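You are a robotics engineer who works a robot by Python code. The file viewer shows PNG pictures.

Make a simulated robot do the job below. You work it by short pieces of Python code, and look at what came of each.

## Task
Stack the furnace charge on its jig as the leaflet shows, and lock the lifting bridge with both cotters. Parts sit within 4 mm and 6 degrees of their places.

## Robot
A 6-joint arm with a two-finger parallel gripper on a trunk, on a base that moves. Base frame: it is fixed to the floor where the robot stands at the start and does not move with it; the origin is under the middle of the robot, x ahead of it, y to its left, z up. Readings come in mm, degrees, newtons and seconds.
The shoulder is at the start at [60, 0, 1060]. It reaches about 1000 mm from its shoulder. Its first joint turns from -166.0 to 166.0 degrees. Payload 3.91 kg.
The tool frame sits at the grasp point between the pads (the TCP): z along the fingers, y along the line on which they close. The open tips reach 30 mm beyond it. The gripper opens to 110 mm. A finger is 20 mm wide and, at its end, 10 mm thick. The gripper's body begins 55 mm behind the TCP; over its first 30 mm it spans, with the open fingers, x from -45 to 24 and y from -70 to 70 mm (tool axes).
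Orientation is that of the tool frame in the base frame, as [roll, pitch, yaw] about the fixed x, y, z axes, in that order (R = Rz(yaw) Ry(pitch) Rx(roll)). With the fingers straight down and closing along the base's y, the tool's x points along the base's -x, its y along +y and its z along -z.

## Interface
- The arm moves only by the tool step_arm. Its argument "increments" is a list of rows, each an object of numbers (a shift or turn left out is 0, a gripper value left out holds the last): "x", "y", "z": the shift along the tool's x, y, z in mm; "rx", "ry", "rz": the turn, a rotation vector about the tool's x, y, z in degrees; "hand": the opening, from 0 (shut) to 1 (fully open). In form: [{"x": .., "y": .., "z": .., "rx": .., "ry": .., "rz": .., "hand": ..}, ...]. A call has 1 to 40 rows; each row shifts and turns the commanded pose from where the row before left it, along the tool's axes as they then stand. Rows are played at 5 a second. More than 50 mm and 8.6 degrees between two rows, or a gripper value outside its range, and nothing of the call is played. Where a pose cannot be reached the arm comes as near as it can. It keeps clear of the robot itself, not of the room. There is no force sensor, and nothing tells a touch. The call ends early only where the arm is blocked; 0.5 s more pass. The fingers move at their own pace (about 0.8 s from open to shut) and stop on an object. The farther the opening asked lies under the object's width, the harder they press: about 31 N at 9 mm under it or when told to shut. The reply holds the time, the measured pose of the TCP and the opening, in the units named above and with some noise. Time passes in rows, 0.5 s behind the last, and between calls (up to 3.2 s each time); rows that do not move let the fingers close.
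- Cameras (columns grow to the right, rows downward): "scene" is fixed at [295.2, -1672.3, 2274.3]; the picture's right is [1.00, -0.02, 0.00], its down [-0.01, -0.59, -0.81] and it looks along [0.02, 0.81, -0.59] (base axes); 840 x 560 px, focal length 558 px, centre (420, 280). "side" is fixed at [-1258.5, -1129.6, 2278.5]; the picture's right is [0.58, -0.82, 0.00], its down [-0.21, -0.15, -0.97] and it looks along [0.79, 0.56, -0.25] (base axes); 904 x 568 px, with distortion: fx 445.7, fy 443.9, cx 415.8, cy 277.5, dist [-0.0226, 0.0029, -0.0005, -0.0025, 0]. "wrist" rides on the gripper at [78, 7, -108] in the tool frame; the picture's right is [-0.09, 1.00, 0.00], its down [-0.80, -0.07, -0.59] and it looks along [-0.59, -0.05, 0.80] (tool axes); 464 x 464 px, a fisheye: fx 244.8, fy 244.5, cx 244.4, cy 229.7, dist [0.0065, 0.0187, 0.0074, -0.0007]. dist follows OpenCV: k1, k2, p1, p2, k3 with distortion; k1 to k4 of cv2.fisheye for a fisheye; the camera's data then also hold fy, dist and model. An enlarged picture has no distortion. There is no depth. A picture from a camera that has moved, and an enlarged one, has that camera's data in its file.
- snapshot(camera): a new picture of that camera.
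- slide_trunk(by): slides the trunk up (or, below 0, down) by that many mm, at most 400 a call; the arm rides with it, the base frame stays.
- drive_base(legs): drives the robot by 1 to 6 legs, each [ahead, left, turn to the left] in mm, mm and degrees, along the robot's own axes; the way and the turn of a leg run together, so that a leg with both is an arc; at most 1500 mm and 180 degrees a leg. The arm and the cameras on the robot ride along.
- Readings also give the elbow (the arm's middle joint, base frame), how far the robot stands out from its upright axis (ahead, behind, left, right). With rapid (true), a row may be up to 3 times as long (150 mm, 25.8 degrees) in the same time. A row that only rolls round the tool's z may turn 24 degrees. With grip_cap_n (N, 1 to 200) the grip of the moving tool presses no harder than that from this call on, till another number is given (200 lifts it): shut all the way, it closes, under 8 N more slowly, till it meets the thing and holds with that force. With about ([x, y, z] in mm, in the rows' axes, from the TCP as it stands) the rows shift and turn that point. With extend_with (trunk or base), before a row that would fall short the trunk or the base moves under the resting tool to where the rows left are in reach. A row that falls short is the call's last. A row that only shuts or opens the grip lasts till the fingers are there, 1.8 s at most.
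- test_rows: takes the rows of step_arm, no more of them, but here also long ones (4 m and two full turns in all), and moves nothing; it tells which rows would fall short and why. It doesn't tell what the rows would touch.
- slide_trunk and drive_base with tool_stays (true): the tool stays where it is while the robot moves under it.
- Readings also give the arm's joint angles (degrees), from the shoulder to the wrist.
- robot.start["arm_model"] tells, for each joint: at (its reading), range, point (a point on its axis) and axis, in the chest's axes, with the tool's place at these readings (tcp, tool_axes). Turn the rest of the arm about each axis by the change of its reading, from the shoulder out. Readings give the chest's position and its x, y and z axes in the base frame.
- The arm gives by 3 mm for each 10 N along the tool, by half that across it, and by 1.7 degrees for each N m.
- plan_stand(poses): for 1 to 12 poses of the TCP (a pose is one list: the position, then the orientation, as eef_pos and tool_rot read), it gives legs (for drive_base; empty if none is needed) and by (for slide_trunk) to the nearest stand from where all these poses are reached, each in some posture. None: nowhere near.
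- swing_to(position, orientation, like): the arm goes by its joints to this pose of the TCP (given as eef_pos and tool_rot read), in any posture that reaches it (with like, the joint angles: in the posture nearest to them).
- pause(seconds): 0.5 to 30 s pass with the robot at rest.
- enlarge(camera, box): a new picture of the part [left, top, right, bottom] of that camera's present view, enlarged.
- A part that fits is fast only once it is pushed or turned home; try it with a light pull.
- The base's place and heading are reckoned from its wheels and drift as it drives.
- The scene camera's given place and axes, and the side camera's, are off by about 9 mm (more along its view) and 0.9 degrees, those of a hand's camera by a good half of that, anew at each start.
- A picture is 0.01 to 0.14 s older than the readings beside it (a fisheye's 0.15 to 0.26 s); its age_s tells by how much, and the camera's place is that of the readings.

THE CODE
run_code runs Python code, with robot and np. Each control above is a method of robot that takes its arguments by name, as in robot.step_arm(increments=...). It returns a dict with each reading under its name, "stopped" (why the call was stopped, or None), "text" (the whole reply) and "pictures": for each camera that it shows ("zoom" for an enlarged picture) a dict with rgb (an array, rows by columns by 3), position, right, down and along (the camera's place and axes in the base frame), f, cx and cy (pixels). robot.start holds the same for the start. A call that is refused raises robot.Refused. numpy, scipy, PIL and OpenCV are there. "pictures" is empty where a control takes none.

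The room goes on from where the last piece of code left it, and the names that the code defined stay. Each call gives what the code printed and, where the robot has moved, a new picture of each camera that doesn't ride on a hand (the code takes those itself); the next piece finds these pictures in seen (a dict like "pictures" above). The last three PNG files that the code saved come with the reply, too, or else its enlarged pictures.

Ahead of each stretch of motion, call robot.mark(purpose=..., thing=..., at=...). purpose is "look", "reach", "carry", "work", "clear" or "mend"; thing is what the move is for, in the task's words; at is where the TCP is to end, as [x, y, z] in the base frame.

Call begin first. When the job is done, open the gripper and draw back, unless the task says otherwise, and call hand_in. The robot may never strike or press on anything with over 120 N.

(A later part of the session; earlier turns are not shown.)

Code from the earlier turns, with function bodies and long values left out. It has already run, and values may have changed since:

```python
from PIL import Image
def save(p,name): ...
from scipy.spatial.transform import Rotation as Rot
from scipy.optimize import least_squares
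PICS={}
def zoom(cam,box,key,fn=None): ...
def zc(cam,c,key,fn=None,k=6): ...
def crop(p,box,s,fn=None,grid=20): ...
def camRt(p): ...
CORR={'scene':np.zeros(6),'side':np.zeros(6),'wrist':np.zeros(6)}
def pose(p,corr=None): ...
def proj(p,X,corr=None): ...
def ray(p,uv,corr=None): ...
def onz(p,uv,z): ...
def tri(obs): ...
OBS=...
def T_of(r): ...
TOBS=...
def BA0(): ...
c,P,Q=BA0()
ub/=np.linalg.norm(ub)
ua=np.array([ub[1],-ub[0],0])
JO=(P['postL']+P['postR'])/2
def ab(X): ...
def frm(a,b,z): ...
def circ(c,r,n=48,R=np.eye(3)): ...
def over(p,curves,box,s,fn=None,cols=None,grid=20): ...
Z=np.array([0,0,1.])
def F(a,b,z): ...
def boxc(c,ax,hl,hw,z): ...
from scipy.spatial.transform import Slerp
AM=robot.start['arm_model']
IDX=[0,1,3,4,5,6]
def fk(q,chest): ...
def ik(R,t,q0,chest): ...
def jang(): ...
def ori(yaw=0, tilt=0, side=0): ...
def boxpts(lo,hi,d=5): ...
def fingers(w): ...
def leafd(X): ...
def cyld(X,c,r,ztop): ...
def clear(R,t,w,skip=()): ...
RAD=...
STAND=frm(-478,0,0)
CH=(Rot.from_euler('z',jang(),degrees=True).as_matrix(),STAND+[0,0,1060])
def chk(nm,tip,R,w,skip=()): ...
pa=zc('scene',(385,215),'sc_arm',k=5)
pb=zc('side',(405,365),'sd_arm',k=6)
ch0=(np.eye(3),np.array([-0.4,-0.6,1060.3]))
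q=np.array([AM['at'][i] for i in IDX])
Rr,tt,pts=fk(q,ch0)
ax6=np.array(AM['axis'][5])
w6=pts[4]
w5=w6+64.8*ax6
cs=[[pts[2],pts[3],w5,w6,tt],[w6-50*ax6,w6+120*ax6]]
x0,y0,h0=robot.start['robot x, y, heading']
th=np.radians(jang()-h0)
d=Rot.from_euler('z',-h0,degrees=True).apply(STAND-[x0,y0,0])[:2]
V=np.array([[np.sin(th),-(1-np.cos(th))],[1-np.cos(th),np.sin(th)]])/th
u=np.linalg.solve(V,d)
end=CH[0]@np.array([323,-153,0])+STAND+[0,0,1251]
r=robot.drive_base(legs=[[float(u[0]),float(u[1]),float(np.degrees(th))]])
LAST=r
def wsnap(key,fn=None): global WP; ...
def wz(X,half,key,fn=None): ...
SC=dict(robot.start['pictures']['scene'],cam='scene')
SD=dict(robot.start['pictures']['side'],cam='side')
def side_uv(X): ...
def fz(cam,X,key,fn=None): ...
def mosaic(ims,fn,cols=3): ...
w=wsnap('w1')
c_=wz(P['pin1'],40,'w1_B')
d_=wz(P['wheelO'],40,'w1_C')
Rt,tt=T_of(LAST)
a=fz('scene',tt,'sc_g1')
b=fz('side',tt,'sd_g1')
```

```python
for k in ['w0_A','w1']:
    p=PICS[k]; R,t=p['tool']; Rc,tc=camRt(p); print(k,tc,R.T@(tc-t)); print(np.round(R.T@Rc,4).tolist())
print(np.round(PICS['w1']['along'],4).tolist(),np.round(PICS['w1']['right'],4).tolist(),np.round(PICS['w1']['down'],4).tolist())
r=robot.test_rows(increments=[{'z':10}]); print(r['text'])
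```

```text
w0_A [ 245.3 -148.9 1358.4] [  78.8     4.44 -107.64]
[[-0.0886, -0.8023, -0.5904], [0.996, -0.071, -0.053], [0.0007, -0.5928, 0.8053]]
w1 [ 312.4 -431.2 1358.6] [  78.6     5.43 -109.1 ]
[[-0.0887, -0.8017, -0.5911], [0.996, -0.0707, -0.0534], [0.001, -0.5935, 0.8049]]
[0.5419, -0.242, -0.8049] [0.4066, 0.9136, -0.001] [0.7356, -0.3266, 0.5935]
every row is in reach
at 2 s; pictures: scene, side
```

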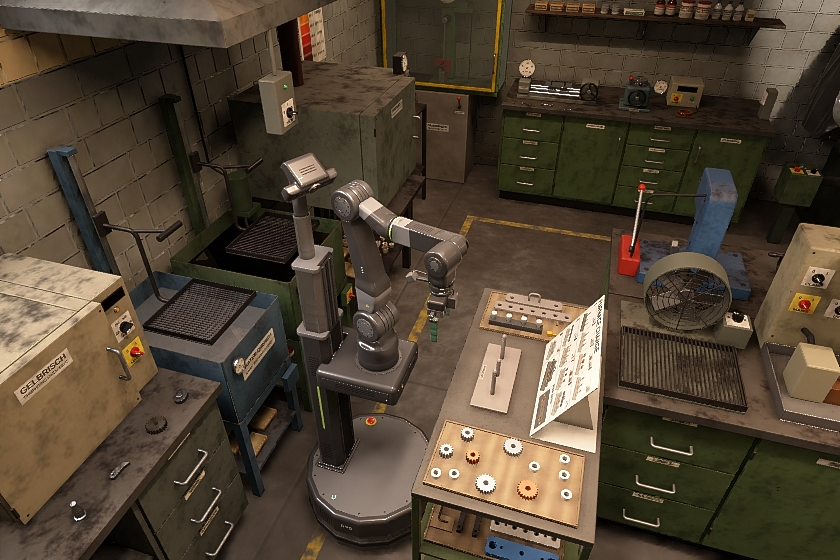

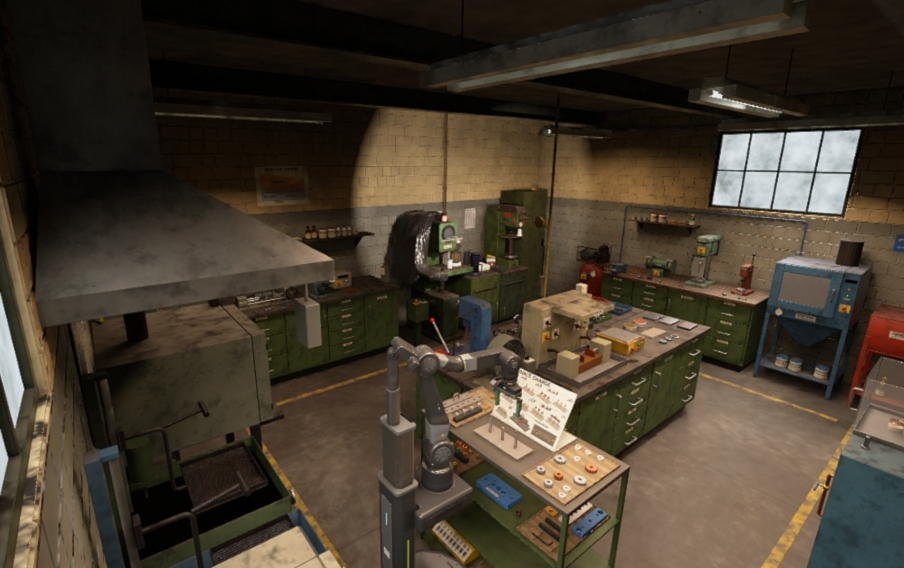

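```python
from scipy.ndimage import map_coordinates, gaussian_filter, gaussian_filter1d
def orth(R):
    U,_,Vt=np.linalg.svd(R); return U@Vt
MOUNT=[orth(np.array([[-0.0887,-0.802,-0.5907],[0.996,-0.0708,-0.0532],[0.0008,-0.5932,0.8051]])),np.array([78.4,5.8,-108.2])]
def tool_from(p):
    Rc,tc=camRt(p); R=orth(Rc)@MOUNT[0].T; return R,tc-R@MOUNT[1]
def onplane(p,uv,c,n):
    t,d=ray(p,uv); return t+d*((c-t)@n)/(d@n)
def findcirc(p,c,r,win=1.5,R=np.eye(3),arc=None,sign=0,fixr=False,iters=2,n=72,sig=1.0):
    im=p['rgb'].astype(float); im=np.stack([gaussian_filter(im[...,i],sig) for i in range(3)],-1); c=np.array(c,float)
    an=np.linspace(0,2*np.pi,n,endpoint=False) if arc is None else np.radians(np.linspace(arc[0],arc[1],n))
    D=np.stack([np.cos(an),np.sin(an),0*an],1)@R.T
    for it in range(iters):
        s=np.linspace(-win,win,41); E=[];Wt=[]
        for d in D:
            X=c+(r+s)[:,None]*d; uv=proj(p,X)
            if uv.min()<1 or uv[:,0].max()>im.shape[1]-2 or uv[:,1].max()>im.shape[0]-2: continue
            v=np.stack([map_coordinates(im[...,i],[uv[:,1],uv[:,0]],order=1) for i in range(3)],1); g=np.gradient(v,axis=0)
            g=np.linalg.norm(g,axis=1) if sign==0 else sign*g.sum(1)
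            g=gaussian_filter1d(g,1.0); k=np.argmax(g)
            if k<1 or k>39 or g[k]<=0: continue
            dk=0.5*(g[k-1]-g[k+1])/(g[k-1]-2*g[k]+g[k+1]-1e-9)
            E.append(c+(r+s[k]+dk*(s[1]-s[0]))*d); Wt.append(g[k])
        E=np.array(E); e=(E-c)@R; Wt=np.minimum(1,np.array(Wt)/np.median(Wt))
        f=lambda x:Wt*(np.hypot(e[:,0]-x[0],e[:,1]-x[1])-(r if fixr else x[2]))
        so=least_squares(f,[0,0,r],loss='cauchy',f_scale=0.12)
        c=c+R@np.array([so.x[0],so.x[1],0]); r=r if fixr else so.x[2]; win=max(0.8,win*0.6)
    return c,r,float(np.mean(np.abs(so.fun)<0.2)),E
for k,d in {'w1_A':dict(pinionB=(188,89),pinionA=(388,169.5),s2=(84,178),wheelA=(442.5,403)),'w1_J':dict(postL=(422.5,273),postR=(33,304)),
 'w1_B':dict(pin1=(260,258),pin2=(201.5,366.5),h1=(397.5,229.5),h2=(346,310.5),h3=(300,383),h4=(259,449)),'w1_C':dict(wheelO=(248.5,222),s3=(406,218))}.items():
    for n,uv in d.items(): OBS[n].append((k,uv))
HR={'pinion':7.75,'wheel':7.75,'h':7.9,'b':7.9}
for n in OBS:
    key=n.rstrip('ABO1234567')
    if key in HR or key=='s':
        for i,(k,uv) in enumerate(OBS[n]):
            c0=onz(PICS[k],uv,P[n][2]); c1,r1,ql,_=findcirc(PICS[k],c0,7.8,sign=1); u2=proj(PICS[k],c1)
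            if ql>0.55 and abs(r1-7.8)<0.7: OBS[n][i]=(k,tuple(u2))
            print(n,k,np.round(u2-uv,1),round(r1,2),round(ql,2),end=' | ')
        print()
```

```text
h1 sc_trayB [ 0.4 -0.3] 7.82 0.64 | h1 sd_trayB [-0.3 -0.4] 7.58 0.51 | h1 w0_B [ 0.3 -0.5] 7.66 0.45 | h1 w1_B [-0.3 -0.2] 7.78 0.74 | 
h2 sc_trayB [-0.2 -0.1] 7.75 0.63 | h2 sd_trayB [-0.2 -0.4] 7.63 0.43 | h2 w1_B [ 0.1 -0.2] 7.74 0.67 | 
h3 sc_trayB [-0.4 -0.4] 7.76 0.74 | h3 sd_trayB [-0.4 -0.4] 7.49 0.58 | h3 w1_B [0.3 0.1] 7.74 0.6 | 
h4 sc_trayB [ 0.1 -0.4] 7.75 0.76 | h4 sd_trayB [-0.3 -0.6] 7.48 0.52 | h4 w1_B [ 0.1 -0.7] 7.7 0.63 | 
h5 sc_trayB [-0.  -0.2] 7.79 0.6 | h5 sd_trayB [-0.5 -0.8] 7.62 0.43 | 
h6 sc_trayB [ 0.2 -0.7] 7.8 0.69 | h6 sd_trayB [-0.6 -0.5] 7.61 0.49 | 
h7 sc_trayB [ 0.5 -0.3] 7.77 0.61 | h7 sd_trayB [-0.9 -0.5] 7.66 0.6 | 
b1 sc_trayB [-0.  -0.5] 7.82 0.52 | b1 sd_trayB [ 0.  -0.9] 7.86 0.55 | 
b2 sc_trayB [ 0.4 -0.7] 7.81 0.63 | b2 sd_trayB [-0.1 -0.7] 7.41 0.48 | 
pinionA sc_trayA1 [-0.5 -0.3] 7.66 0.97 | pinionA sd_trayA [-0.6 -0.4] 7.5 0.64 | pinionA w0_A [1.2 1.3] 7.28 0.47 | pinionA w1_A [ 0.  -0.1] 7.6 1.0 | 
pinionB sc_trayA1 [-0.2  0. ] 7.65 0.99 | pinionB sd_trayA [-0.6 -0.5] 7.54 0.68 | pinionB w0_A [0.6 0.4] 7.23 0.49 | pinionB w1_A [-0.1  0. ] 7.61 1.0 | 
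pinionO sc_trayA1 [-0.3  0.2] 7.62 0.97 | pinionO sd_trayA [-0.5 -0.2] 7.48 0.62 | pinionO w0_A [0.7 0.5] 7.19 0.46 | 
wheelA sc_trayA1 [-0.1 -0. ] 7.64 0.97 | wheelA sd_trayA [-0.3 -0.4] 7.54 0.49 | wheelA w0_A [-0.9  0.2] 7.38 0.5 | wheelA w1_A [-0.3 -0. ] 7.58 0.93 | 
wheelB sc_trayA1 [-0.5 -0.1] 7.64 0.97 | wheelB sd_trayA [-0.6 -0.5] 7.58 0.57 | wheelB w0_A [-0.8  0. ] 7.17 0.37 | 
wheelO sc_trayA1 [-0.3  0. ] 7.65 0.96 | wheelO sd_trayA [-0.2 -0.5] 7.55 0.53 | wheelO w0_A [-0.7 -0.7] 7.26 0.45 | wheelO w1_C [-0.3  0.2] 7.58 0.88 | 
s1 sc_trayA1 [-0.5 -0.4] 7.64 0.99 | s1 sd_trayA [-0.1 -0.5] 7.57 0.63 | s1 w0_A [0.2 0.9] 7.28 0.48 | 
s2 sc_trayA1 [-0.2 -0.2] 7.66 1.0 | s2 sd_trayA [ 0.1 -0.7] 7.55 0.59 | s2 w0_A [0.1 0.6] 7.1 0.48 | s2 w1_A [-1.1  1.6] 7.62 0.96 | 
s3 sc_trayA2 [ 0.2 -0.3] 7.64 0.93 | s3 sd_trayA [ 0.3 -0.8] 7.64 0.59 | s3 w0_A [0.  0.4] 7.51 0.5 | s3 w1_C [0.  0.1] 7.63 0.89 | 
s4 sc_trayA2 [ 0.5 -0.5] 7.66 0.93 | s4 sd_trayA [ 0.2 -0.7] 7.55 0.51 | s4 w0_A [0.3 0.3] 7.1 0.48 | 
s5 sc_trayA2 [ 0.6 -0.5] 7.68 0.96 | s5 sd_trayA [ 0.3 -0.5] 7.61 0.45 | s5 w0_A [0.1 0.4] 7.29 0.5 | 
s6 sc_trayA2 [ 0.8 -0.3] 7.66 0.99 | s6 sd_trayA [-0.  -0.9] 7.64 0.49 | s6 w0_A [0.5 0. ] 7.5 0.44 |
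at 2 s; pictures: none, as the robot has not moved
```

```python
ST={0.0:PICS['w0_A'],LAST['clock']:PICS['w1']}
for k,p in PICS.items(): p.setdefault('clock',0.0)
SCORR={}
def st_T(cl,sc=None):
    R,t=tool_from(ST[cl]); s=(SCORR if sc is None else sc).get(cl)
    if s is None: return R,t
    return Rot.from_rotvec(np.radians(s[:3])).as_matrix()@R,t+s[3:]
def pose(p,corr=None):
    corr=CORR if corr is None else corr
    if '_R' not in p: p['_R']=orth(camRt(p)[0])
    R=p['_R']; t=np.array(p['position'],float); c=corr[p['cam']]
    R,t=R@Rot.from_rotvec(np.radians(c[:3])).as_matrix(), t+R@c[3:]
    if p['cam']=='wrist':
        s=corr.get('st',{}).get(p['clock'])
        if s is not None:
            t0_=tool_from(p)[1]; Rs=Rot.from_rotvec(np.radians(s[:3])).as_matrix(); R,t=Rs@R,Rs@(t-t0_)+t0_+s[3:]
    return R,t
TOBS['fPp'][2].append(('w1_J',(173.5,147))); TOBS['fPm'][2].append(('w1_J',(160.5,242))); TOBS['fMp'][2].append(('w1_A',(265.5,203))); TOBS['fMm'][2].append(('w1_A',(297.5,307)))
TOBS['fMo'][2].append(('sc_g1',(380,413))); TOBS['fPp'][2].append(('sd_g1',(1228.5-844,289.5))); TOBS['fMp'][2].append(('sd_g1',(1338.5-844,358)))
GROUPS=[['s1','s2','s3','s4','s5','s6'],['h1','h2','h3','h4','h5','h6','h7'],['postL','postR'],['pin1','pin2','pin3','pin4'],['pinionA','pinionB','pinionO'],['wheelA','wheelB','wheelO'],['b1','b2']]
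from scipy.sparse import lil_matrix
def BA(sp=0.3,sr=0.06,verbose=True):
    global P,Q
    names=[n for n in OBS if n[:2] not in('pl','ca')]; tn=list(TOBS)
    used=sorted({PICS[k]['clock'] for n in names for k,_ in OBS[n] if PICS[k]['cam']=='wrist'}|{PICS[k]['clock'] for n in tn for k,_ in TOBS[n][2]})
    x0=np.concatenate([CORR['scene'],CORR['side'],CORR['wrist']]+[SCORR.get(s,np.zeros(6)) for s in used]+[P[n] if n in P else tri(OBS[n])[0] for n in names]+[Q.get(n,np.array(TOBS[n][0],float)) for n in tn])
    o1=18+6*len(used); o2=o1+3*len(names)
    def un(x):
        c={'scene':x[:6],'side':x[6:12],'wrist':x[12:18],'st':dict(zip(used,x[18:o1].reshape(-1,6)))}
        return c,dict(zip(names,x[o1:o2].reshape(-1,3))),dict(zip(tn,x[o2:].reshape(-1,3)))
    byp={}
    for n in names:
        for k,uv in OBS[n]: byp.setdefault(k,[]).append((n,uv,0))
    for n in tn:
        for k,uv in TOBS[n][2]: byp.setdefault(k,[]).append((n,uv,1))
    def res(x):
        c,P_,Q_=un(x); r=[c['scene']/[.7,.7,.9,8,8,10],c['side']/[.7,.7,.9,8,8,10],c['wrist']/[.35,.35,.35,3.5,3.5,5]]
        for s in used: r.append(c['st'][s]/([sr,sr,1,10,10,sp] if s==0 else [sr]*3+[sp]*3))
        for k,L in byp.items():
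            p=PICS[k]
            if any(l[2] for l in L): R,t=st_T(p['clock'],c['st'])
            X=np.array([R@Q_[n]+t if tf else P_[n] for n,_,tf in L]); sg=np.array([1.2 if tf or n[:2]=='le' else 0.6 for n,_,tf in L])
            r.append(((proj(p,X,c)-np.array([l[1] for l in L]))/sg[:,None]).ravel())
        for n in tn: r.append((Q_[n]-TOBS[n][0])/TOBS[n][1])
        for grp in GROUPS:
            z=np.array([P_[n][2] for n in grp]); r.append((z-z.mean())/0.15)
        return np.concatenate(r)
    s=least_squares(res,x0,loss='soft_l1',x_scale='jac',max_nfev=25); c,P_,Q_=un(s.x)
    CORR.update(c); SCORR.clear(); SCORR.update(c['st']); P.update(P_); Q.update(Q_)
    print('cost',round(s.cost,1),'dof',len(s.fun)-len(x0))
    if verbose:
        for k in('scene','side','wrist'): print(k,c[k])
        for k,v in c['st'].items(): print('st',k,v)
        for k,L in byp.items():
            for n,uv,tf in L:
                R,t=st_T(PICS[k]['clock']) if tf else (None,None); e=proj(PICS[k],R@Q[n]+t if tf else P[n])-uv
                if np.linalg.norm(e)>1.5: print('  big',k,n,e)
def rejig():
    global ua,ub,JO
    ub=P['postL']-P['postR']; ub[2]=0; L=np.linalg.norm(ub); ub=ub/L; ua=np.array([ub[1],-ub[0],0]); JO=(P['postL']+P['postR'])/2; JO[2]=0; print('jig',JO,jang(),L)
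BA(); rejig()
for n in ['postL','postM','postR','s1','s2','s3','s6','wheelA','pinionA','pin1','h1','h7','b1']: print(n,P[n],ab(P[n]))
print(Q)
```

```text
cost 32.9 dof 161
scene [-0.42 -0.07 -0.07  5.36 -3.34 12.94]
side [ 0.09  0.22 -0.05 -5.46  8.72 15.21]
wrist [-0.09  0.07  0.07 -2.8   0.55 -7.87]
st 0.0 [-0.03 -0.   -0.1   2.1  -1.88  0.03]
st 2.1 [ 0.04 -0.01  0.01 -0.01 -0.02 -0.02]
  big sd_jig leafBR [0.72 2.11]
  big w0_A wheelO [-0.7  -1.33]
  big sd_g1 fPp [-4.01  0.78]
  big sc_g1 fMo [-2.36 -0.75]
jig [ 585.49 -366.      0.  ] -18.45328581204444 168.40724402296482
postL [ 612.14 -286.12 1026.93] [   0.     84.2  1026.93]
postM [ 585.66 -365.33  992.97] [ -0.04   0.69 992.97]
postR [ 558.83 -445.87 1026.93] [   0.    -84.2  1026.93]
s1 [ 366.04 -734.48  927.92] [ -91.52 -419.    927.92]
s2 [ 416.27 -738.3   927.91] [ -42.67 -406.72  927.91]
s3 [ 642.01 -719.35  927.87] [ 165.46 -317.29  927.87]
s6 [ 711.25 -808.33  927.9 ] [ 259.31 -379.78  927.9 ]
wheelA [ 592.4  -653.36  930.46] [  97.52 -270.4   930.46]
pinionA [ 464.2  -607.66  936.84] [ -38.55 -267.63  936.84]
pin1 [607.73 -91.02 961.26] [-65.94 267.88 961.26]
h1 [642.35  -4.06 929.07] [-60.63 361.33 929.07]
h7 [881.3  -86.09 929.07] [192.   359.15 929.07]
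b1 [696.91  37.03 930.49] [-21.88 417.57 930.49]
{'fPp': array([ 9.88, 55.05, 29.76]), 'fPm': array([-9.41, 55.2 , 30.1 ]), 'fMp': array([  9.75, -55.07,  29.96]), 'fMm': array([ -9.32, -55.16,  30.08]), 'fMo': array([ -0.18, -63.99,  29.97]), 'sc1': array([ 23.96,  44.84, -63.48]), 'sc2': array([ 24.05,  24.66, -63.49]), 'sc3': array([ 23.79, -24.58, -63.2 ]), 'sc4': array([ 23.65, -45.01, -62.98])}
at 2 s; pictures: none, as the robot has not moved
```

```python
CMD=list(st_T(LAST['clock'])); HAND=[110.]
CHEST=(np.array(LAST['chest axes']).T,np.array(LAST['chest position']))
def curq(): return np.array([LAST['joint angles'][i] for i in IDX])
def W(t,R=None,w=None,v=220,om=38): return dict(t=np.array(t,float),R=R,w=w,v=v,om=om)
def TIP(tip,R,w=None,v=220,om=38): return W(np.array(tip,float)-30*R[:,2],R,w,v,om)
def plan(wps,smooth=0.5):
    Rs=[CMD[0]];ts=[CMD[1]];ws=[HAND[0]];T=[0.]
    for w in wps:
        R=Rs[-1] if w['R'] is None else w['R']; an=np.degrees(Rot.from_matrix(Rs[-1].T@R).magnitude())
        T.append(T[-1]+max(np.linalg.norm(w['t']-ts[-1])/w['v'],an/w['om'],0.02)); Rs.append(R); ts.append(w['t']); ws.append(ws[-1] if w['w'] is None else w['w'])
    T=np.array(T); n=max(1,int(np.ceil((T[-1]+smooth)/0.2-0.15))); k=(n*0.2-smooth)/T[-1]; T=T*max(k,1e-3)
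    sl=Slerp(T,Rot.from_matrix(Rs)); ts=np.array(ts); out=[]
    for i in range(1,n+1):
        tt=np.clip(i*0.2-np.linspace(0,smooth,21),0,T[-1])
        out.append((sl(tt).mean().as_matrix(),np.array([np.interp(tt,T,ts[:,j]).mean() for j in range(3)]),float(np.interp(tt,T,ws).mean())))
    out[-1]=(Rs[-1],ts[-1],ws[-1]); return out
def rows_of(path):
    R,t=CMD; rows=[]; h=HAND[0]
    for i,(R2,t2,w) in enumerate(path):
        d=R.T@(t2-t); rv=np.degrees(Rot.from_matrix(R.T@R2).as_rotvec())
        row=dict(x=d[0],y=d[1],z=d[2],rx=rv[0],ry=rv[1],rz=rv[2]); row={k:round(float(v),4) for k,v in row.items()}
        final=all(abs(p[2]-w)<1e-6 for p in path[i:i+2])
        if abs(w-h)>=4 and (final or abs(path[-1][2]-w)>=4) or (final and abs(w-h)>1e-6): row['hand']=round(float(np.clip(w/110,0,1)),4); h=w
        rows.append(row); R,t=R2,t2
    return rows
def armpts(q):
    R,t,p=fk(q,CHEST); ax5=np.array(AM['axis'][4]); 
    d=fk(q+np.array([0,0,0,0,1.,0]),CHEST)[0]@R.T; ax6=Rot.from_matrix(d).as_rotvec(); ax6/=np.linalg.norm(ax6)
    w5=p[4]+60*ax6; return np.vstack([np.linspace(p[3],w5,14),np.linspace(p[4],w5,3)])
def check(path,skip=(),held=None):
    q=curq(); worst={}; emax=0
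    for R,t,w in path:
        q,e=ik(R,t,q,CHEST); emax=max(emax,e); c=clear(R,t,max(w,WH[0]),skip); c['armleaf']=round(float(leafd(armpts(q)).min()-45),1)
        if held is not None:
            X=held@R.T+t; c['h_leaf']=leafd(X).min()
            for n in ['postL','postM','postR']: c['h_'+n]=cyld(X,P[n],7,P[n][2]).min()
            for n,r_ in RAD.items():
                if n not in skip: c['h_'+n]=cyld(X,P[n],r_,P[n][2]).min()
        for k,v in c.items(): worst[k]=round(float(min(v,worst.get(k,1e9))),1)
    print('rows',len(path),'ikerr',round(emax,1),'q',np.round(q),{k:v for k,v in worst.items() if v<25})
WH=[0]; LOG=[]
def run(path,purpose,thing,pre=(),post=(),**kw):
    global LAST
    rows=list(pre)+rows_of(path)+list(post) if path else list(pre)+list(post)
    end=path[-1][1] if path else CMD[1]
    robot.mark(purpose=purpose,thing=thing,at=[round(float(v),1) for v in end])
    r=robot.step_arm(increments=rows,**kw); LAST=r
    if path: CMD[0],CMD[1]=path[-1][0],path[-1][1]
    for row in rows:
        if 'hand' in row: HAND[0]=row['hand']*110
    w=wsnap('w%.1f'%r['clock']); ST[r['clock']]=w; R,t=tool_from(w); Rr,tr=T_of(r); LOG.append((CMD[0].copy(),CMD[1].copy(),R,t,Rr,tr))
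    print('t',r['clock'],'stopped',r['stopped'],'grip',r['grip_width'],'| cam-cmd',t-CMD[1],np.degrees(Rot.from_matrix(R@CMD[0].T).as_rotvec()),'| read-cam (tool)',R.T@(tr-t),'| trunk',r['trunk travel left (down, up)'])
    if r['stopped']: print(r['text'])
    return r
Rg=ori(10,25)
tip=np.r_[P['s2'][:2],920.3+45]
path=plan([TIP(tip+[0,0,60],Rg,44),TIP(tip,Rg,v=150)]); check(path); print(robot.test_rows(increments=rows_of(path))['text'])
run(path,'reach','spacer')
k='w%.1f'%LAST['clock']
mosaic([WP,wz(P['s2'],40,k+'_s2'),wz(P['s1'],40,k+'_s1'),wz(P['pinionB'],40,k+'_pB'),wz(P['pinionO'],40,k+'_pO'),wz(P['pinionA'],40,k+'_pA')],'a.png')
```

```text
rows 13 ikerr 0.0 q [ 33.  51.  65. -17.  82. -38.] {}
every row is in reach
t 5.7 stopped None grip 44.1 | cam-cmd [2.28 0.36 0.68] [-0.04 -0.14 -0.11] | read-cam (tool) [ 0.89 -0.97 -0.83] | trunk [-475.0, 65.0]
at 6 s; pictures: scene, side, a.png
```

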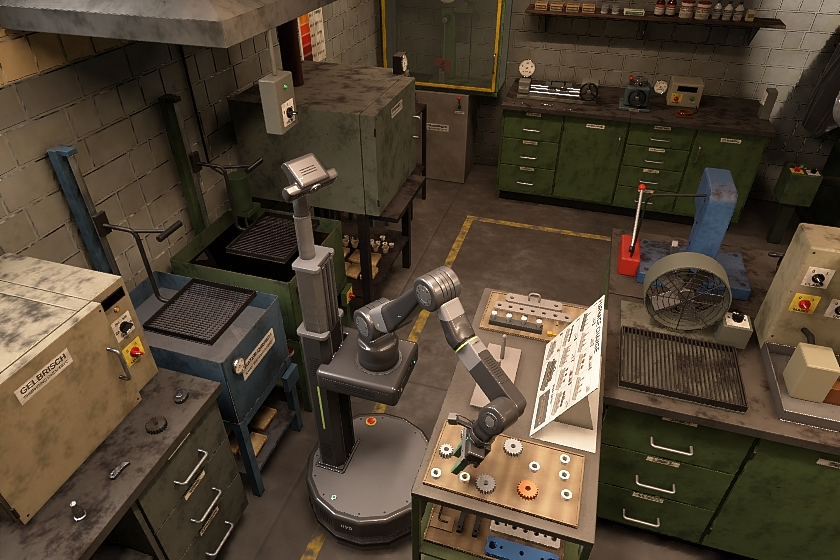

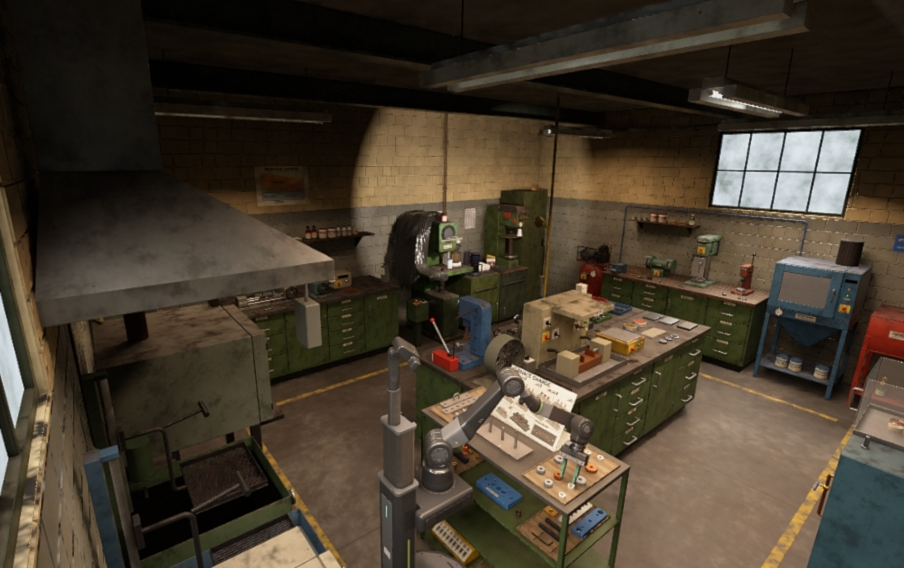

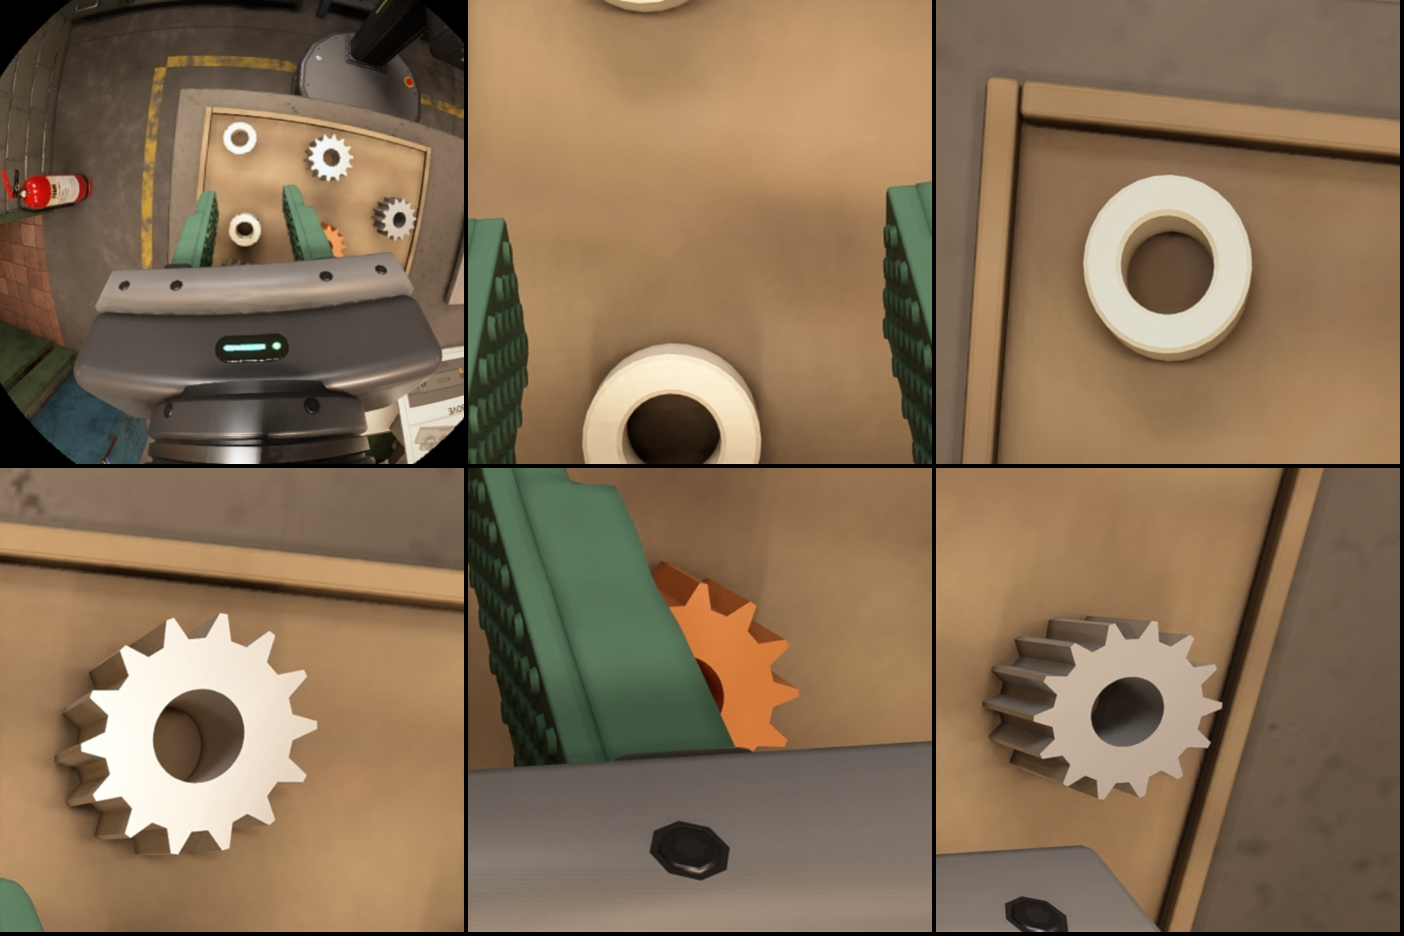

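```python
for n,kk in [('s2','_s2'),('s1','_s1'),('pinionB','_pB'),('pinionA','_pA')]:
    p=PICS[k+kk]; print(n,proj(WP,P[n]),proj(p,P[n]),p['f'],p['cx'],p['cy'],p['reply']['text'])
```

```text
s2 [249.66 194.47] [230.05 239.4 ] 1361.0 200.6 436.9 5.56 times; it has an f, cx and cy of its own
s1 [240.31 135.34] [233.46 250.33] 1187.0 254.3 731.9 4.85 times; it has an f, cx and cy of its own
pinionB [332.9  155.37] [205.98 256.05] 1096.5 -221.6 615.6 4.48 times; it has an f, cx and cy of its own
pinionA [401.11 218.56] [200.43 237.57] 895.9 -461.9 284.7 3.66 times; it has an f, cx and cy of its own
at 6 s; pictures: none, as the robot has not moved
```

```python
a=fz('scene',P['s2'],'t1'); b=fz('side',P['s2'],'t2')
cs=[circ(P[n],14) for n in['s1','s2']]
mosaic([over(a,cs,(200,100,640,460),2),over(b,cs,(250,100,690,460),2)],'a.png')
p=wz((245,200),75,'t3'); over(p,cs,(0,0,464,464),2,'b.png')
```

```text
at 6 s; pictures: a.png, b.png
```

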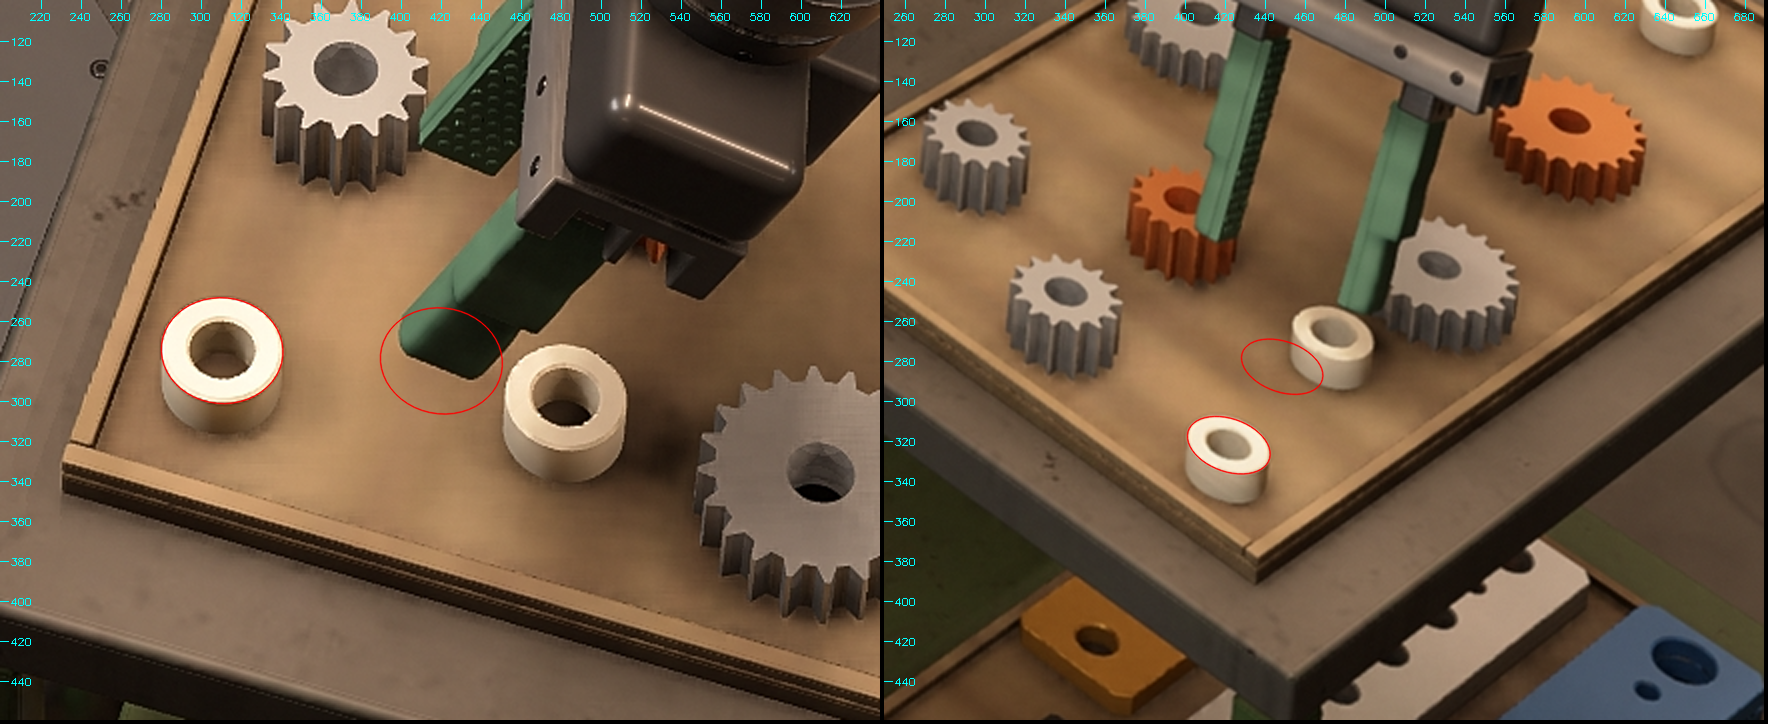

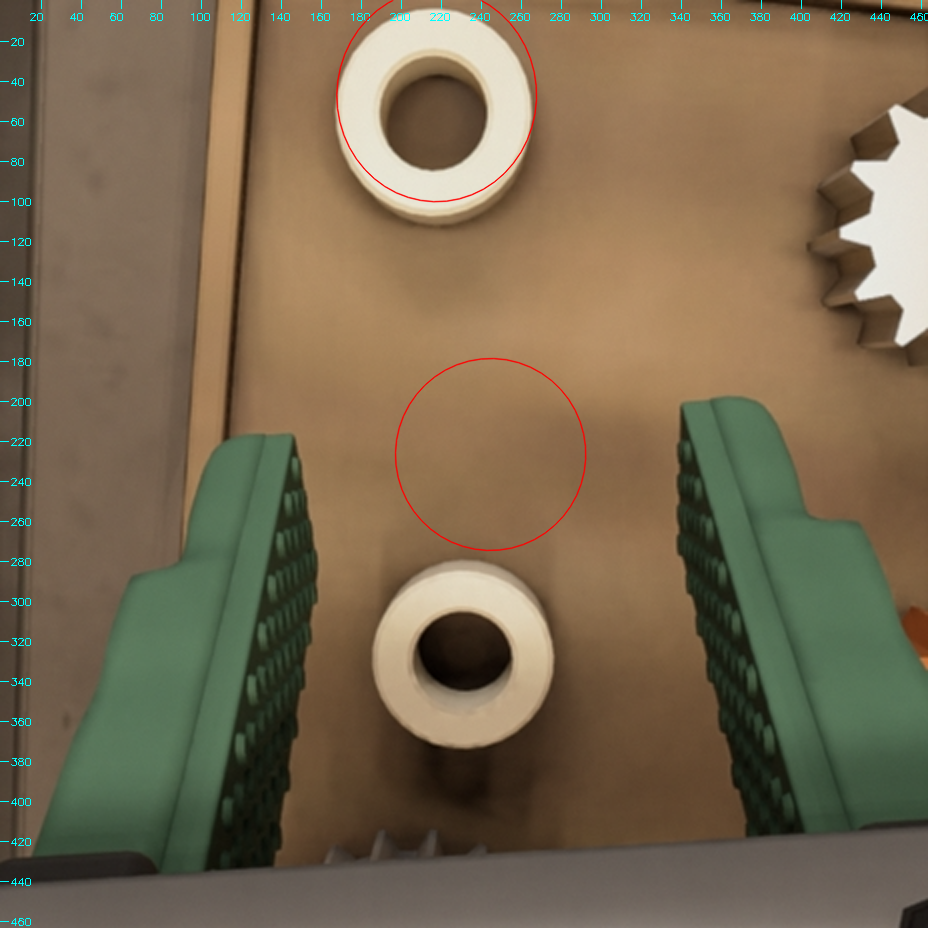

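```python
def addobs(n,key,c0=None,r=7.65,win=3.0,sign=1,minq=0.55,add=True):
    p=PICS[key]; c0=P[n] if c0 is None else c0
    c1,r1,ql,_=findcirc(p,c0,r,win=win,sign=sign,iters=4); ok=ql>minq and abs(r1-r)<0.6
    print(n,key,'d',c1-c0,'r',round(r1,2),'q',round(ql,2),'ok' if ok else 'REJ')
    if ok and add: OBS.setdefault(n,[]).append((key,tuple(proj(p,c1))))
    return c1
for old,new in [('t1','sc_g2'),('t2','sd_g2'),('t3','w2_c')]: PICS[new]=PICS[old]
OBS['s2old']=OBS.pop('s2'); P['s2old']=P['s2'].copy(); GROUPS[0].append('s2old')
P['s2']=onz(PICS['sc_g2'],(482.5,298),P['s1'][2]); print(P['s2']-P['s2old'])
wz(P['s2'],40,k+'_s2b')
for key in['sc_g2','sd_g2',k+'_s2b']: addobs('s2',key,minq=.45)
addobs('s1',k+'_s1'); addobs('pinionB',k+'_pB'); addobs('pinionA',k+'_pA')
for n in ['s1','pinionB','wheelB']: addobs(n,'sc_g2',add=False)
TOBS['sc3'][2].extend([('sd_g2',(507.8,125.3)),('sc_g2',(470.3,142.8))]); TOBS['sc4'][2].extend([('sd_g2',(535.8,138.8)),('sc_g2',(467.3,182.3))])
TOBS['gPp']=((10,22.05,30),(.4,.5,.4),[('w2_c',(340.3,201.2)),('sc_g2',(409.3,171.8)),('sd_g2',(417.3,219.8))])
TOBS['gPm']=((-10,22.05,30),(.4,.5,.4),[('sc_g2',(446.8,187.3))])
TOBS['gMp']=((10,-22.05,30),(.4,.5,.4),[('w2_c',(146.3,217.2)),('sd_g2',(477.3,250.8))])
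TOBS['fPp'][2].pop()
BA(sp=0.5,sr=0.08); rejig()
for n in ['postL','postM','postR','s1','s2','s3','wheelB']: print(n,P[n],ab(P[n]))
print({n:Q[n] for n in Q})
```

```text
[ 27.79 -10.18   0.01]
s2 sc_g2 d [-0.11 -0.09  0.  ] r 7.6 q 0.97 ok
s2 sd_g2 d [ 0.74 -0.13  0.  ] r 7.91 q 0.68 ok
s2 w5.7_s2b d [ 0.03 -0.21  0.  ] r 6.34 q 0.68 REJ
s1 w5.7_s1 d [ 2.08 -0.91  0.  ] r 7.58 q 1.0 ok
pinionB w5.7_pB d [ 1.59 -1.57  0.  ] r 7.57 q 1.0 ok
pinionA w5.7_pA d [ 0.89 -2.05  0.  ] r 7.57 q 1.0 ok
s1 sc_g2 d [0.04 0.05 0.  ] r 7.6 q 0.96 ok
pinionB sc_g2 d [-0.06 -0.06  0.  ] r 7.62 q 1.0 ok
wheelB sc_g2 d [-0.12 -0.01  0.  ] r 7.61 q 0.94 ok
cost 36.6 dof 187
scene [-0.33 -0.08 -0.12  6.14 -0.73  6.  ]
side [ 0.13  0.17 -0.   -4.69  7.59  6.22]
wrist [-0.1   0.11  0.09 -2.98  0.52 -7.82]
st 0.0 [-0.02  0.   -0.09  2.38 -0.48  0.05]
st 2.1 [ 0.07 -0.05  0.04  0.26  0.03 -0.37]
st 5.7 [-0.01  0.03  0.01 -0.3  -0.06  0.33]
  big sd_jig leafBR [0.71 2.09]
  big w0_A wheelO [-0.76 -1.32]
  big sc_g2 gPm [0.72 1.67]
  big sd_g1 fMp [-1.39 -1.06]
  big sc_g1 fMo [-3.48 -1.01]
jig [ 587.3  -365.29    0.  ] -18.438439598610923 169.3400110757327
postL [ 614.08 -284.96 1025.22] [  -0.     84.67 1025.22]
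postM [ 587.51 -364.58  991.12] [ -0.03   0.74 991.12]
postR [ 560.52 -445.61 1025.2 ] [   0.    -84.67 1025.2 ]
s1 [ 367.23 -735.52  925.3 ] [ -91.68 -420.84  925.3 ]
s2 [ 445.5  -749.72  925.33] [ -12.93 -409.55  925.33]
s3 [ 644.36 -720.16  925.29] [ 166.37 -318.61  925.29]
wheelB [ 501.45 -772.13  927.88] [  47.24 -413.12  927.88]
{'fPp': array([ 9.89, 55.04, 29.86]), 'fPm': array([-9.41, 55.17, 30.12]), 'fMp': array([  9.72, -55.13,  30.06]), 'fMm': array([ -9.28, -55.17,  30.08]), 'fMo': array([ -0.23, -64.25,  30.81]), 'sc1': array([ 23.99,  44.71, -63.48]), 'sc2': array([ 24.08,  24.53, -63.47]), 'sc3': array([ 23.48, -24.85, -62.86]), 'sc4': array([ 23.46, -45.28, -62.75]), 'gPp': array([10.04, 22.5 , 29.85]), 'gPm': array([-9.74, 22.41, 29.95]), 'gMp': array([  9.91, -22.59,  30.02])}
at 6 s; pictures: 051_zoom.png
```

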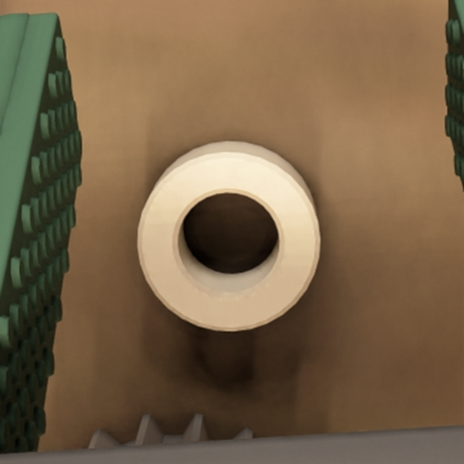

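```python
for n,r_ in [('s1',14),('s2',14)]:
    c1,r1,ql,E=findcirc(PICS['sc_g2'],P[n],14,win=1,arc=(10,170),sign=-1); print('top',c1-P[n],r1,ql)
    for h in(12,13,14):
        c1,r1,ql,E=findcirc(PICS['sc_g2'],P[n]-h*Z,r1 if h==12 else rr,win=1.5,arc=(200,330),sign=-1,fixr=True); rr=r1; print(h,(c1-P[n])[:2],ql)
def anchor():
    R,t=st_T(LAST['clock']); CMD[0],CMD[1]=R,t
anchor()
FLOOR=912.3
Rg=ori(10,25); tip=np.r_[P['s2'][:2],FLOOR+5.6]
path=plan([TIP(tip+[0,0,22],Rg,v=110),TIP(tip,Rg,v=60)],0.4); check(path,['s2'])
run(path,'reach','spacer')
def toolpt(X):
    R,t=st_T(LAST['clock']); return R.T@(np.asarray(X)-t)
def K(): return 'w%.1f'%LAST['clock']
p=wz(P['s2'],45,K()+'_a'); c1=addobs('s2',K()+'_a',win=2,add=False); print('in tool',toolpt(c1))
a=fz('scene',P['s2'],K()+'_sc'); b=fz('side',P['s2'],K()+'_sd')
mosaic([over(p,[circ(P['s2'],14)],(0,0,464,464),1.5),crop(a,(300,160,540,400),3),crop(b,(330,160,570,400),3)],'a.png')
```

```text
top [-0.1   0.01  0.  ] 13.865462283779651 0.9861111111111112
12 [-0.13 -0.2 ] 1.0
13 [-0.08  0.47] 1.0
14 [-0.03  1.14] 1.0
top [-0.04 -0.08  0.  ] 13.915278472764978 0.9027777777777778
12 [ 0.04 -0.23] 1.0
13 [0.14 0.43] 1.0
14 [0.25 1.09] 1.0
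rows 6 ikerr 0.0 q [ 32.  58.  61. -17.  81. -37.] {'pinionO': 11.4, 'floor': 0.7, 'wheelB': 14.3}
t 7.2 stopped None grip 44.1 | cam-cmd [-1.21 -0.92  0.35] [ 0.09 -0.11 -0.12] | read-cam (tool) [-0.05  0.81  0.24] | trunk [-475.0, 65.0]
s2 w7.2_a d [-0.59 -1.32  0.  ] r 6.9 q 0.77 REJ
in tool [ 2.43 -0.37 23.29]
at 7 s; pictures: scene, side
```

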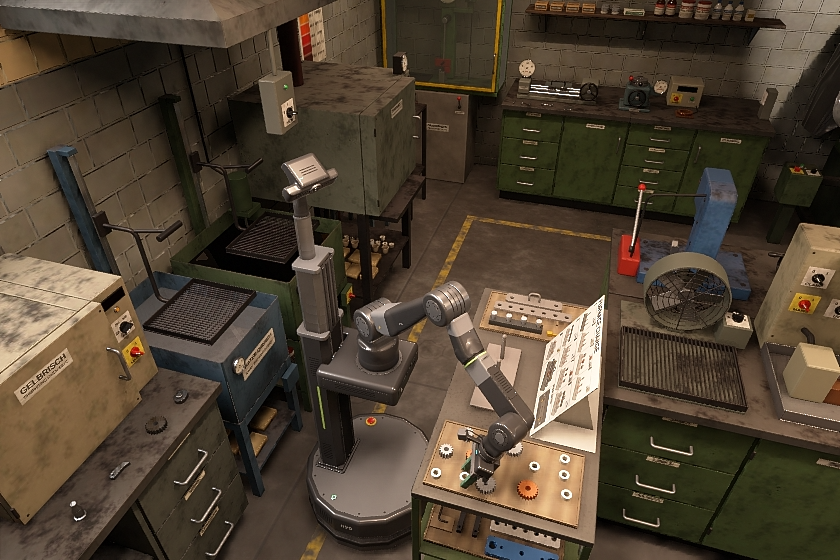

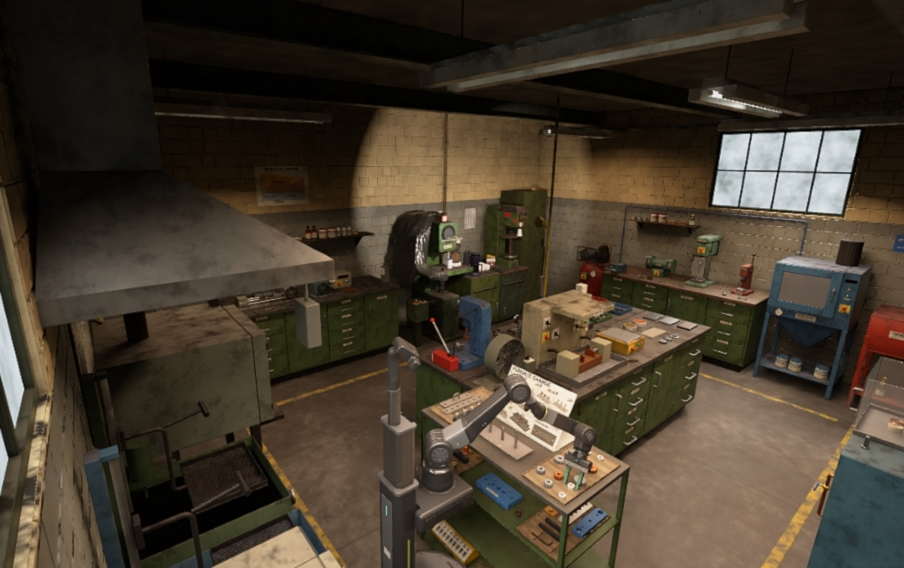

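View /workdir/runs/start0/a.png

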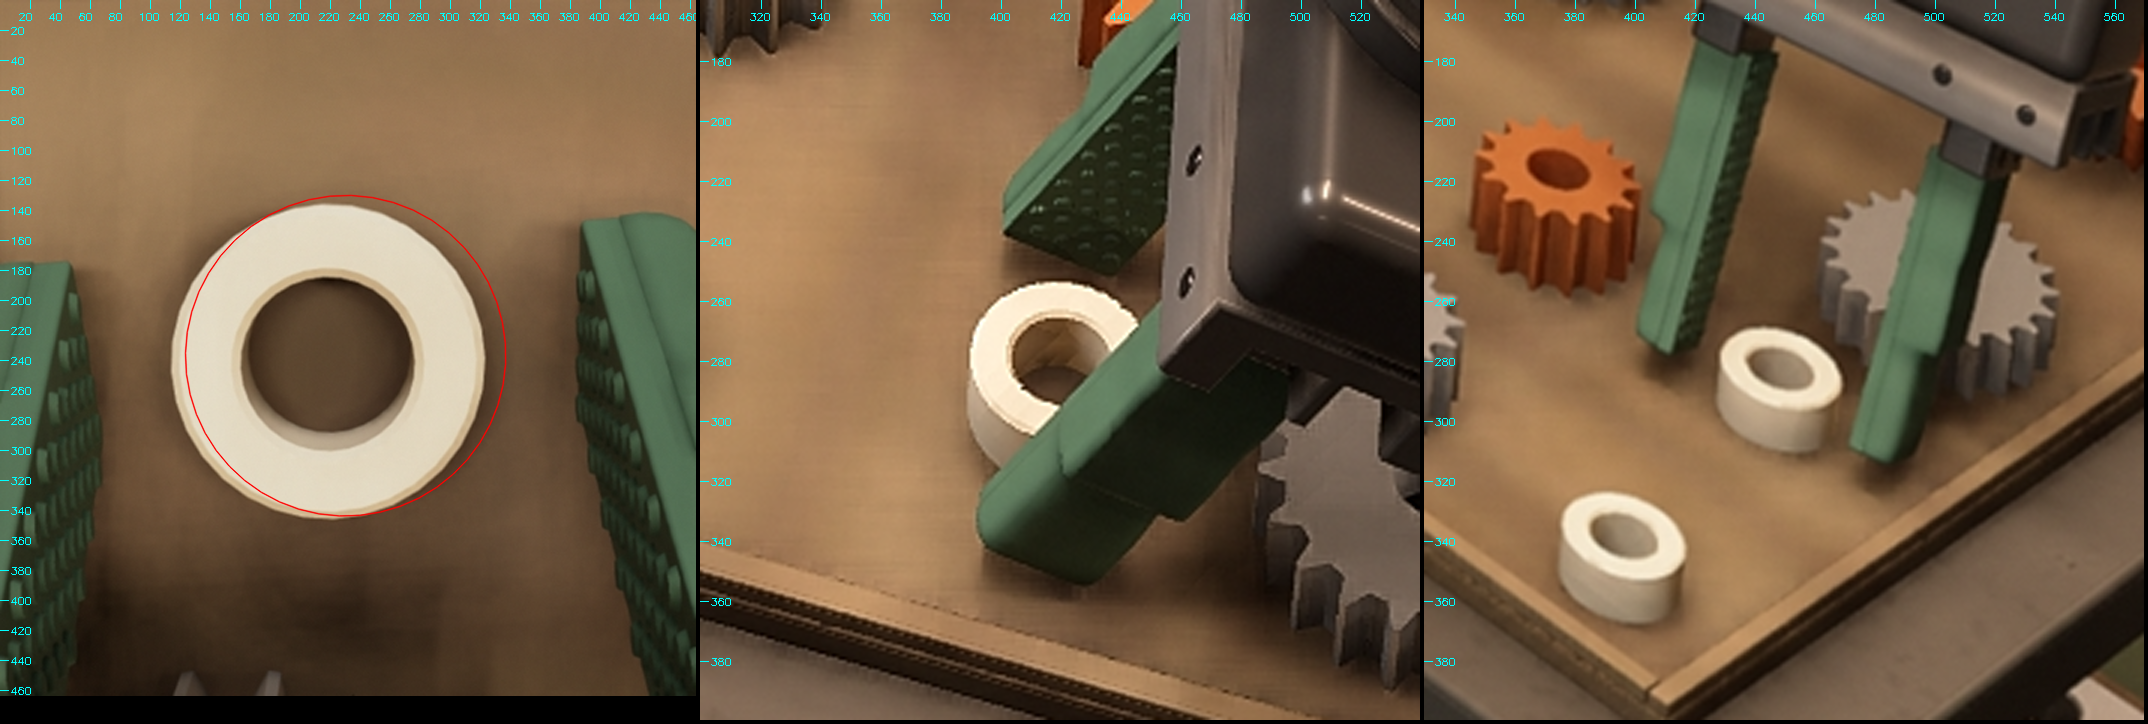

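```python
def seecirc(n,r=7.65,half=40,win=2.5,sign=1,add=True,minq=0.6):
    key=K()+'_'+n; wz(P[n],half,key); return addobs(n,key,r=r,win=win,sign=sign,add=add,minq=minq)
for n in['s1','pinionB','pinionA']: seecirc(n)
c1=addobs('s2',K()+'_a',c0=P['s2']+[-0.6,-1.3,-0.4],r=13.85,win=1.2,sign=-1,add=False); OBS['s2'].append((K()+'_a',tuple(proj(PICS[K()+'_a'],c1+[0,0,0.4]))))
c1=addobs('s2','w5.7_s2b',c0=P['s2']+[0,0,-0.4],r=13.85,win=1.5,sign=-1,add=False); OBS['s2'].append(('w5.7_s2b',tuple(proj(PICS['w5.7_s2b'],c1+[0,0,0.4]))))
sc,sd=K()+'_sc',K()+'_sd'
def m2(x,y,x0,l,t,s): return ((x-x0+0.5)/s-0.5+l,(y+0.5)/s-0.5+t)
TOBS['sc3'][2].extend([(sd,m2(1942,75,1424,330,160,3)),(sc,m2(1194,160,700,300,160,3))]); TOBS['sc4'][2].extend([(sd,m2(2026,115,1424,330,160,3)),(sc,m2(1187,282,700,300,160,3))])
TOBS['gPp'][2].extend([(sc,m2(1003,233,700,300,160,3)),(sd,m2(1670,353,1424,330,160,3))]); TOBS['gMp'][2].append((sd,m2(1851,446,1424,330,160,3)))
for n in['fPp','fPm','fMp','fMm','gPp','gPm','gMp']:
    v,sg,o=TOBS[n]; y=(54.9 if n[0]=='f' else 22.05)+0.55; TOBS[n]=((v[0]*0.985,np.sign(v[1])*y,30),(.3,.25,.3),o)
BA(sp=0.8,sr=0.1); rejig()
for n in ['postL','postM','postR','s1','s2']: print(n,P[n],ab(P[n]))
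for cl,l in zip([5.7,7.2],LOG): print(cl,'true-cmd',st_T(cl)[1]-l[1],'true-read',st_T(cl)[1]-l[5])
print(toolpt(P['s2']))
```

```text
s1 w7.2_s1 d [ 1.32 -1.93  0.  ] r 7.59 q 1.0 ok
pinionB w7.2_pinionB d [ 0.83 -3.05  0.  ] r 7.57 q 1.0 ok
pinionA w7.2_pinionA d [-0.13 -3.77  0.  ] r 7.59 q 1.0 ok
s2 w7.2_a d [ 0.81 -0.33  0.  ] r 13.75 q 1.0 ok
s2 w5.7_s2b d [0.21 0.1  0.  ] r 13.95 q 0.96 ok
cost 39.2 dof 211
scene [-0.33 -0.06 -0.14  5.36 -1.29  2.42]
side [ 0.14  0.14 -0.01 -4.46  6.25  1.55]
wrist [-0.07  0.08  0.1  -2.9   0.85 -9.07]
st 0.0 [-0.01 -0.01 -0.05  2.45  0.24 -0.03]
st 2.1 [ 0.06 -0.06  0.07  0.62 -0.09 -0.51]
st 5.7 [-0.12  0.   -0.01 -0.31 -0.78 -0.16]
st 7.2 [ 0.08  0.09 -0.   -0.25  0.89  1.2 ]
  big sd_jig leafBR [0.71 2.13]
  big w0_A wheelO [-0.78 -1.34]
  big sc_g2 gPp [0.09 2.41]
  big sc_g2 gPm [0.41 2.16]
  big sc_g1 fMo [-2.59 -0.78]
  big w7.2_sd gMp [-0.82 -1.31]
jig [ 587.85 -365.05    0.  ] -18.434932008636707 169.7648658386305
postL [ 614.69 -284.53 1025.29] [   0.     84.88 1025.29]
postM [ 588.05 -364.37  991.11] [ -0.02   0.71 991.11]
postR [ 561.01 -445.58 1025.27] [   0.    -84.88 1025.27]
s1 [ 367.2  -736.31  925.28] [ -91.93 -421.98  925.28]
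s2 [ 445.76 -750.49  925.35] [ -12.91 -410.59  925.35]
5.7 true-cmd [ 1.98 -0.42  0.52] true-read [ 0.29  0.12 -1.29]
7.2 true-cmd [-1.46 -0.04  1.55] true-read [-0.32  0.08  1.43]
[ 0.86 -0.56 23.89]
at 7 s; pictures: 058_zoom.png, 059_zoom.png, 060_zoom.png
```

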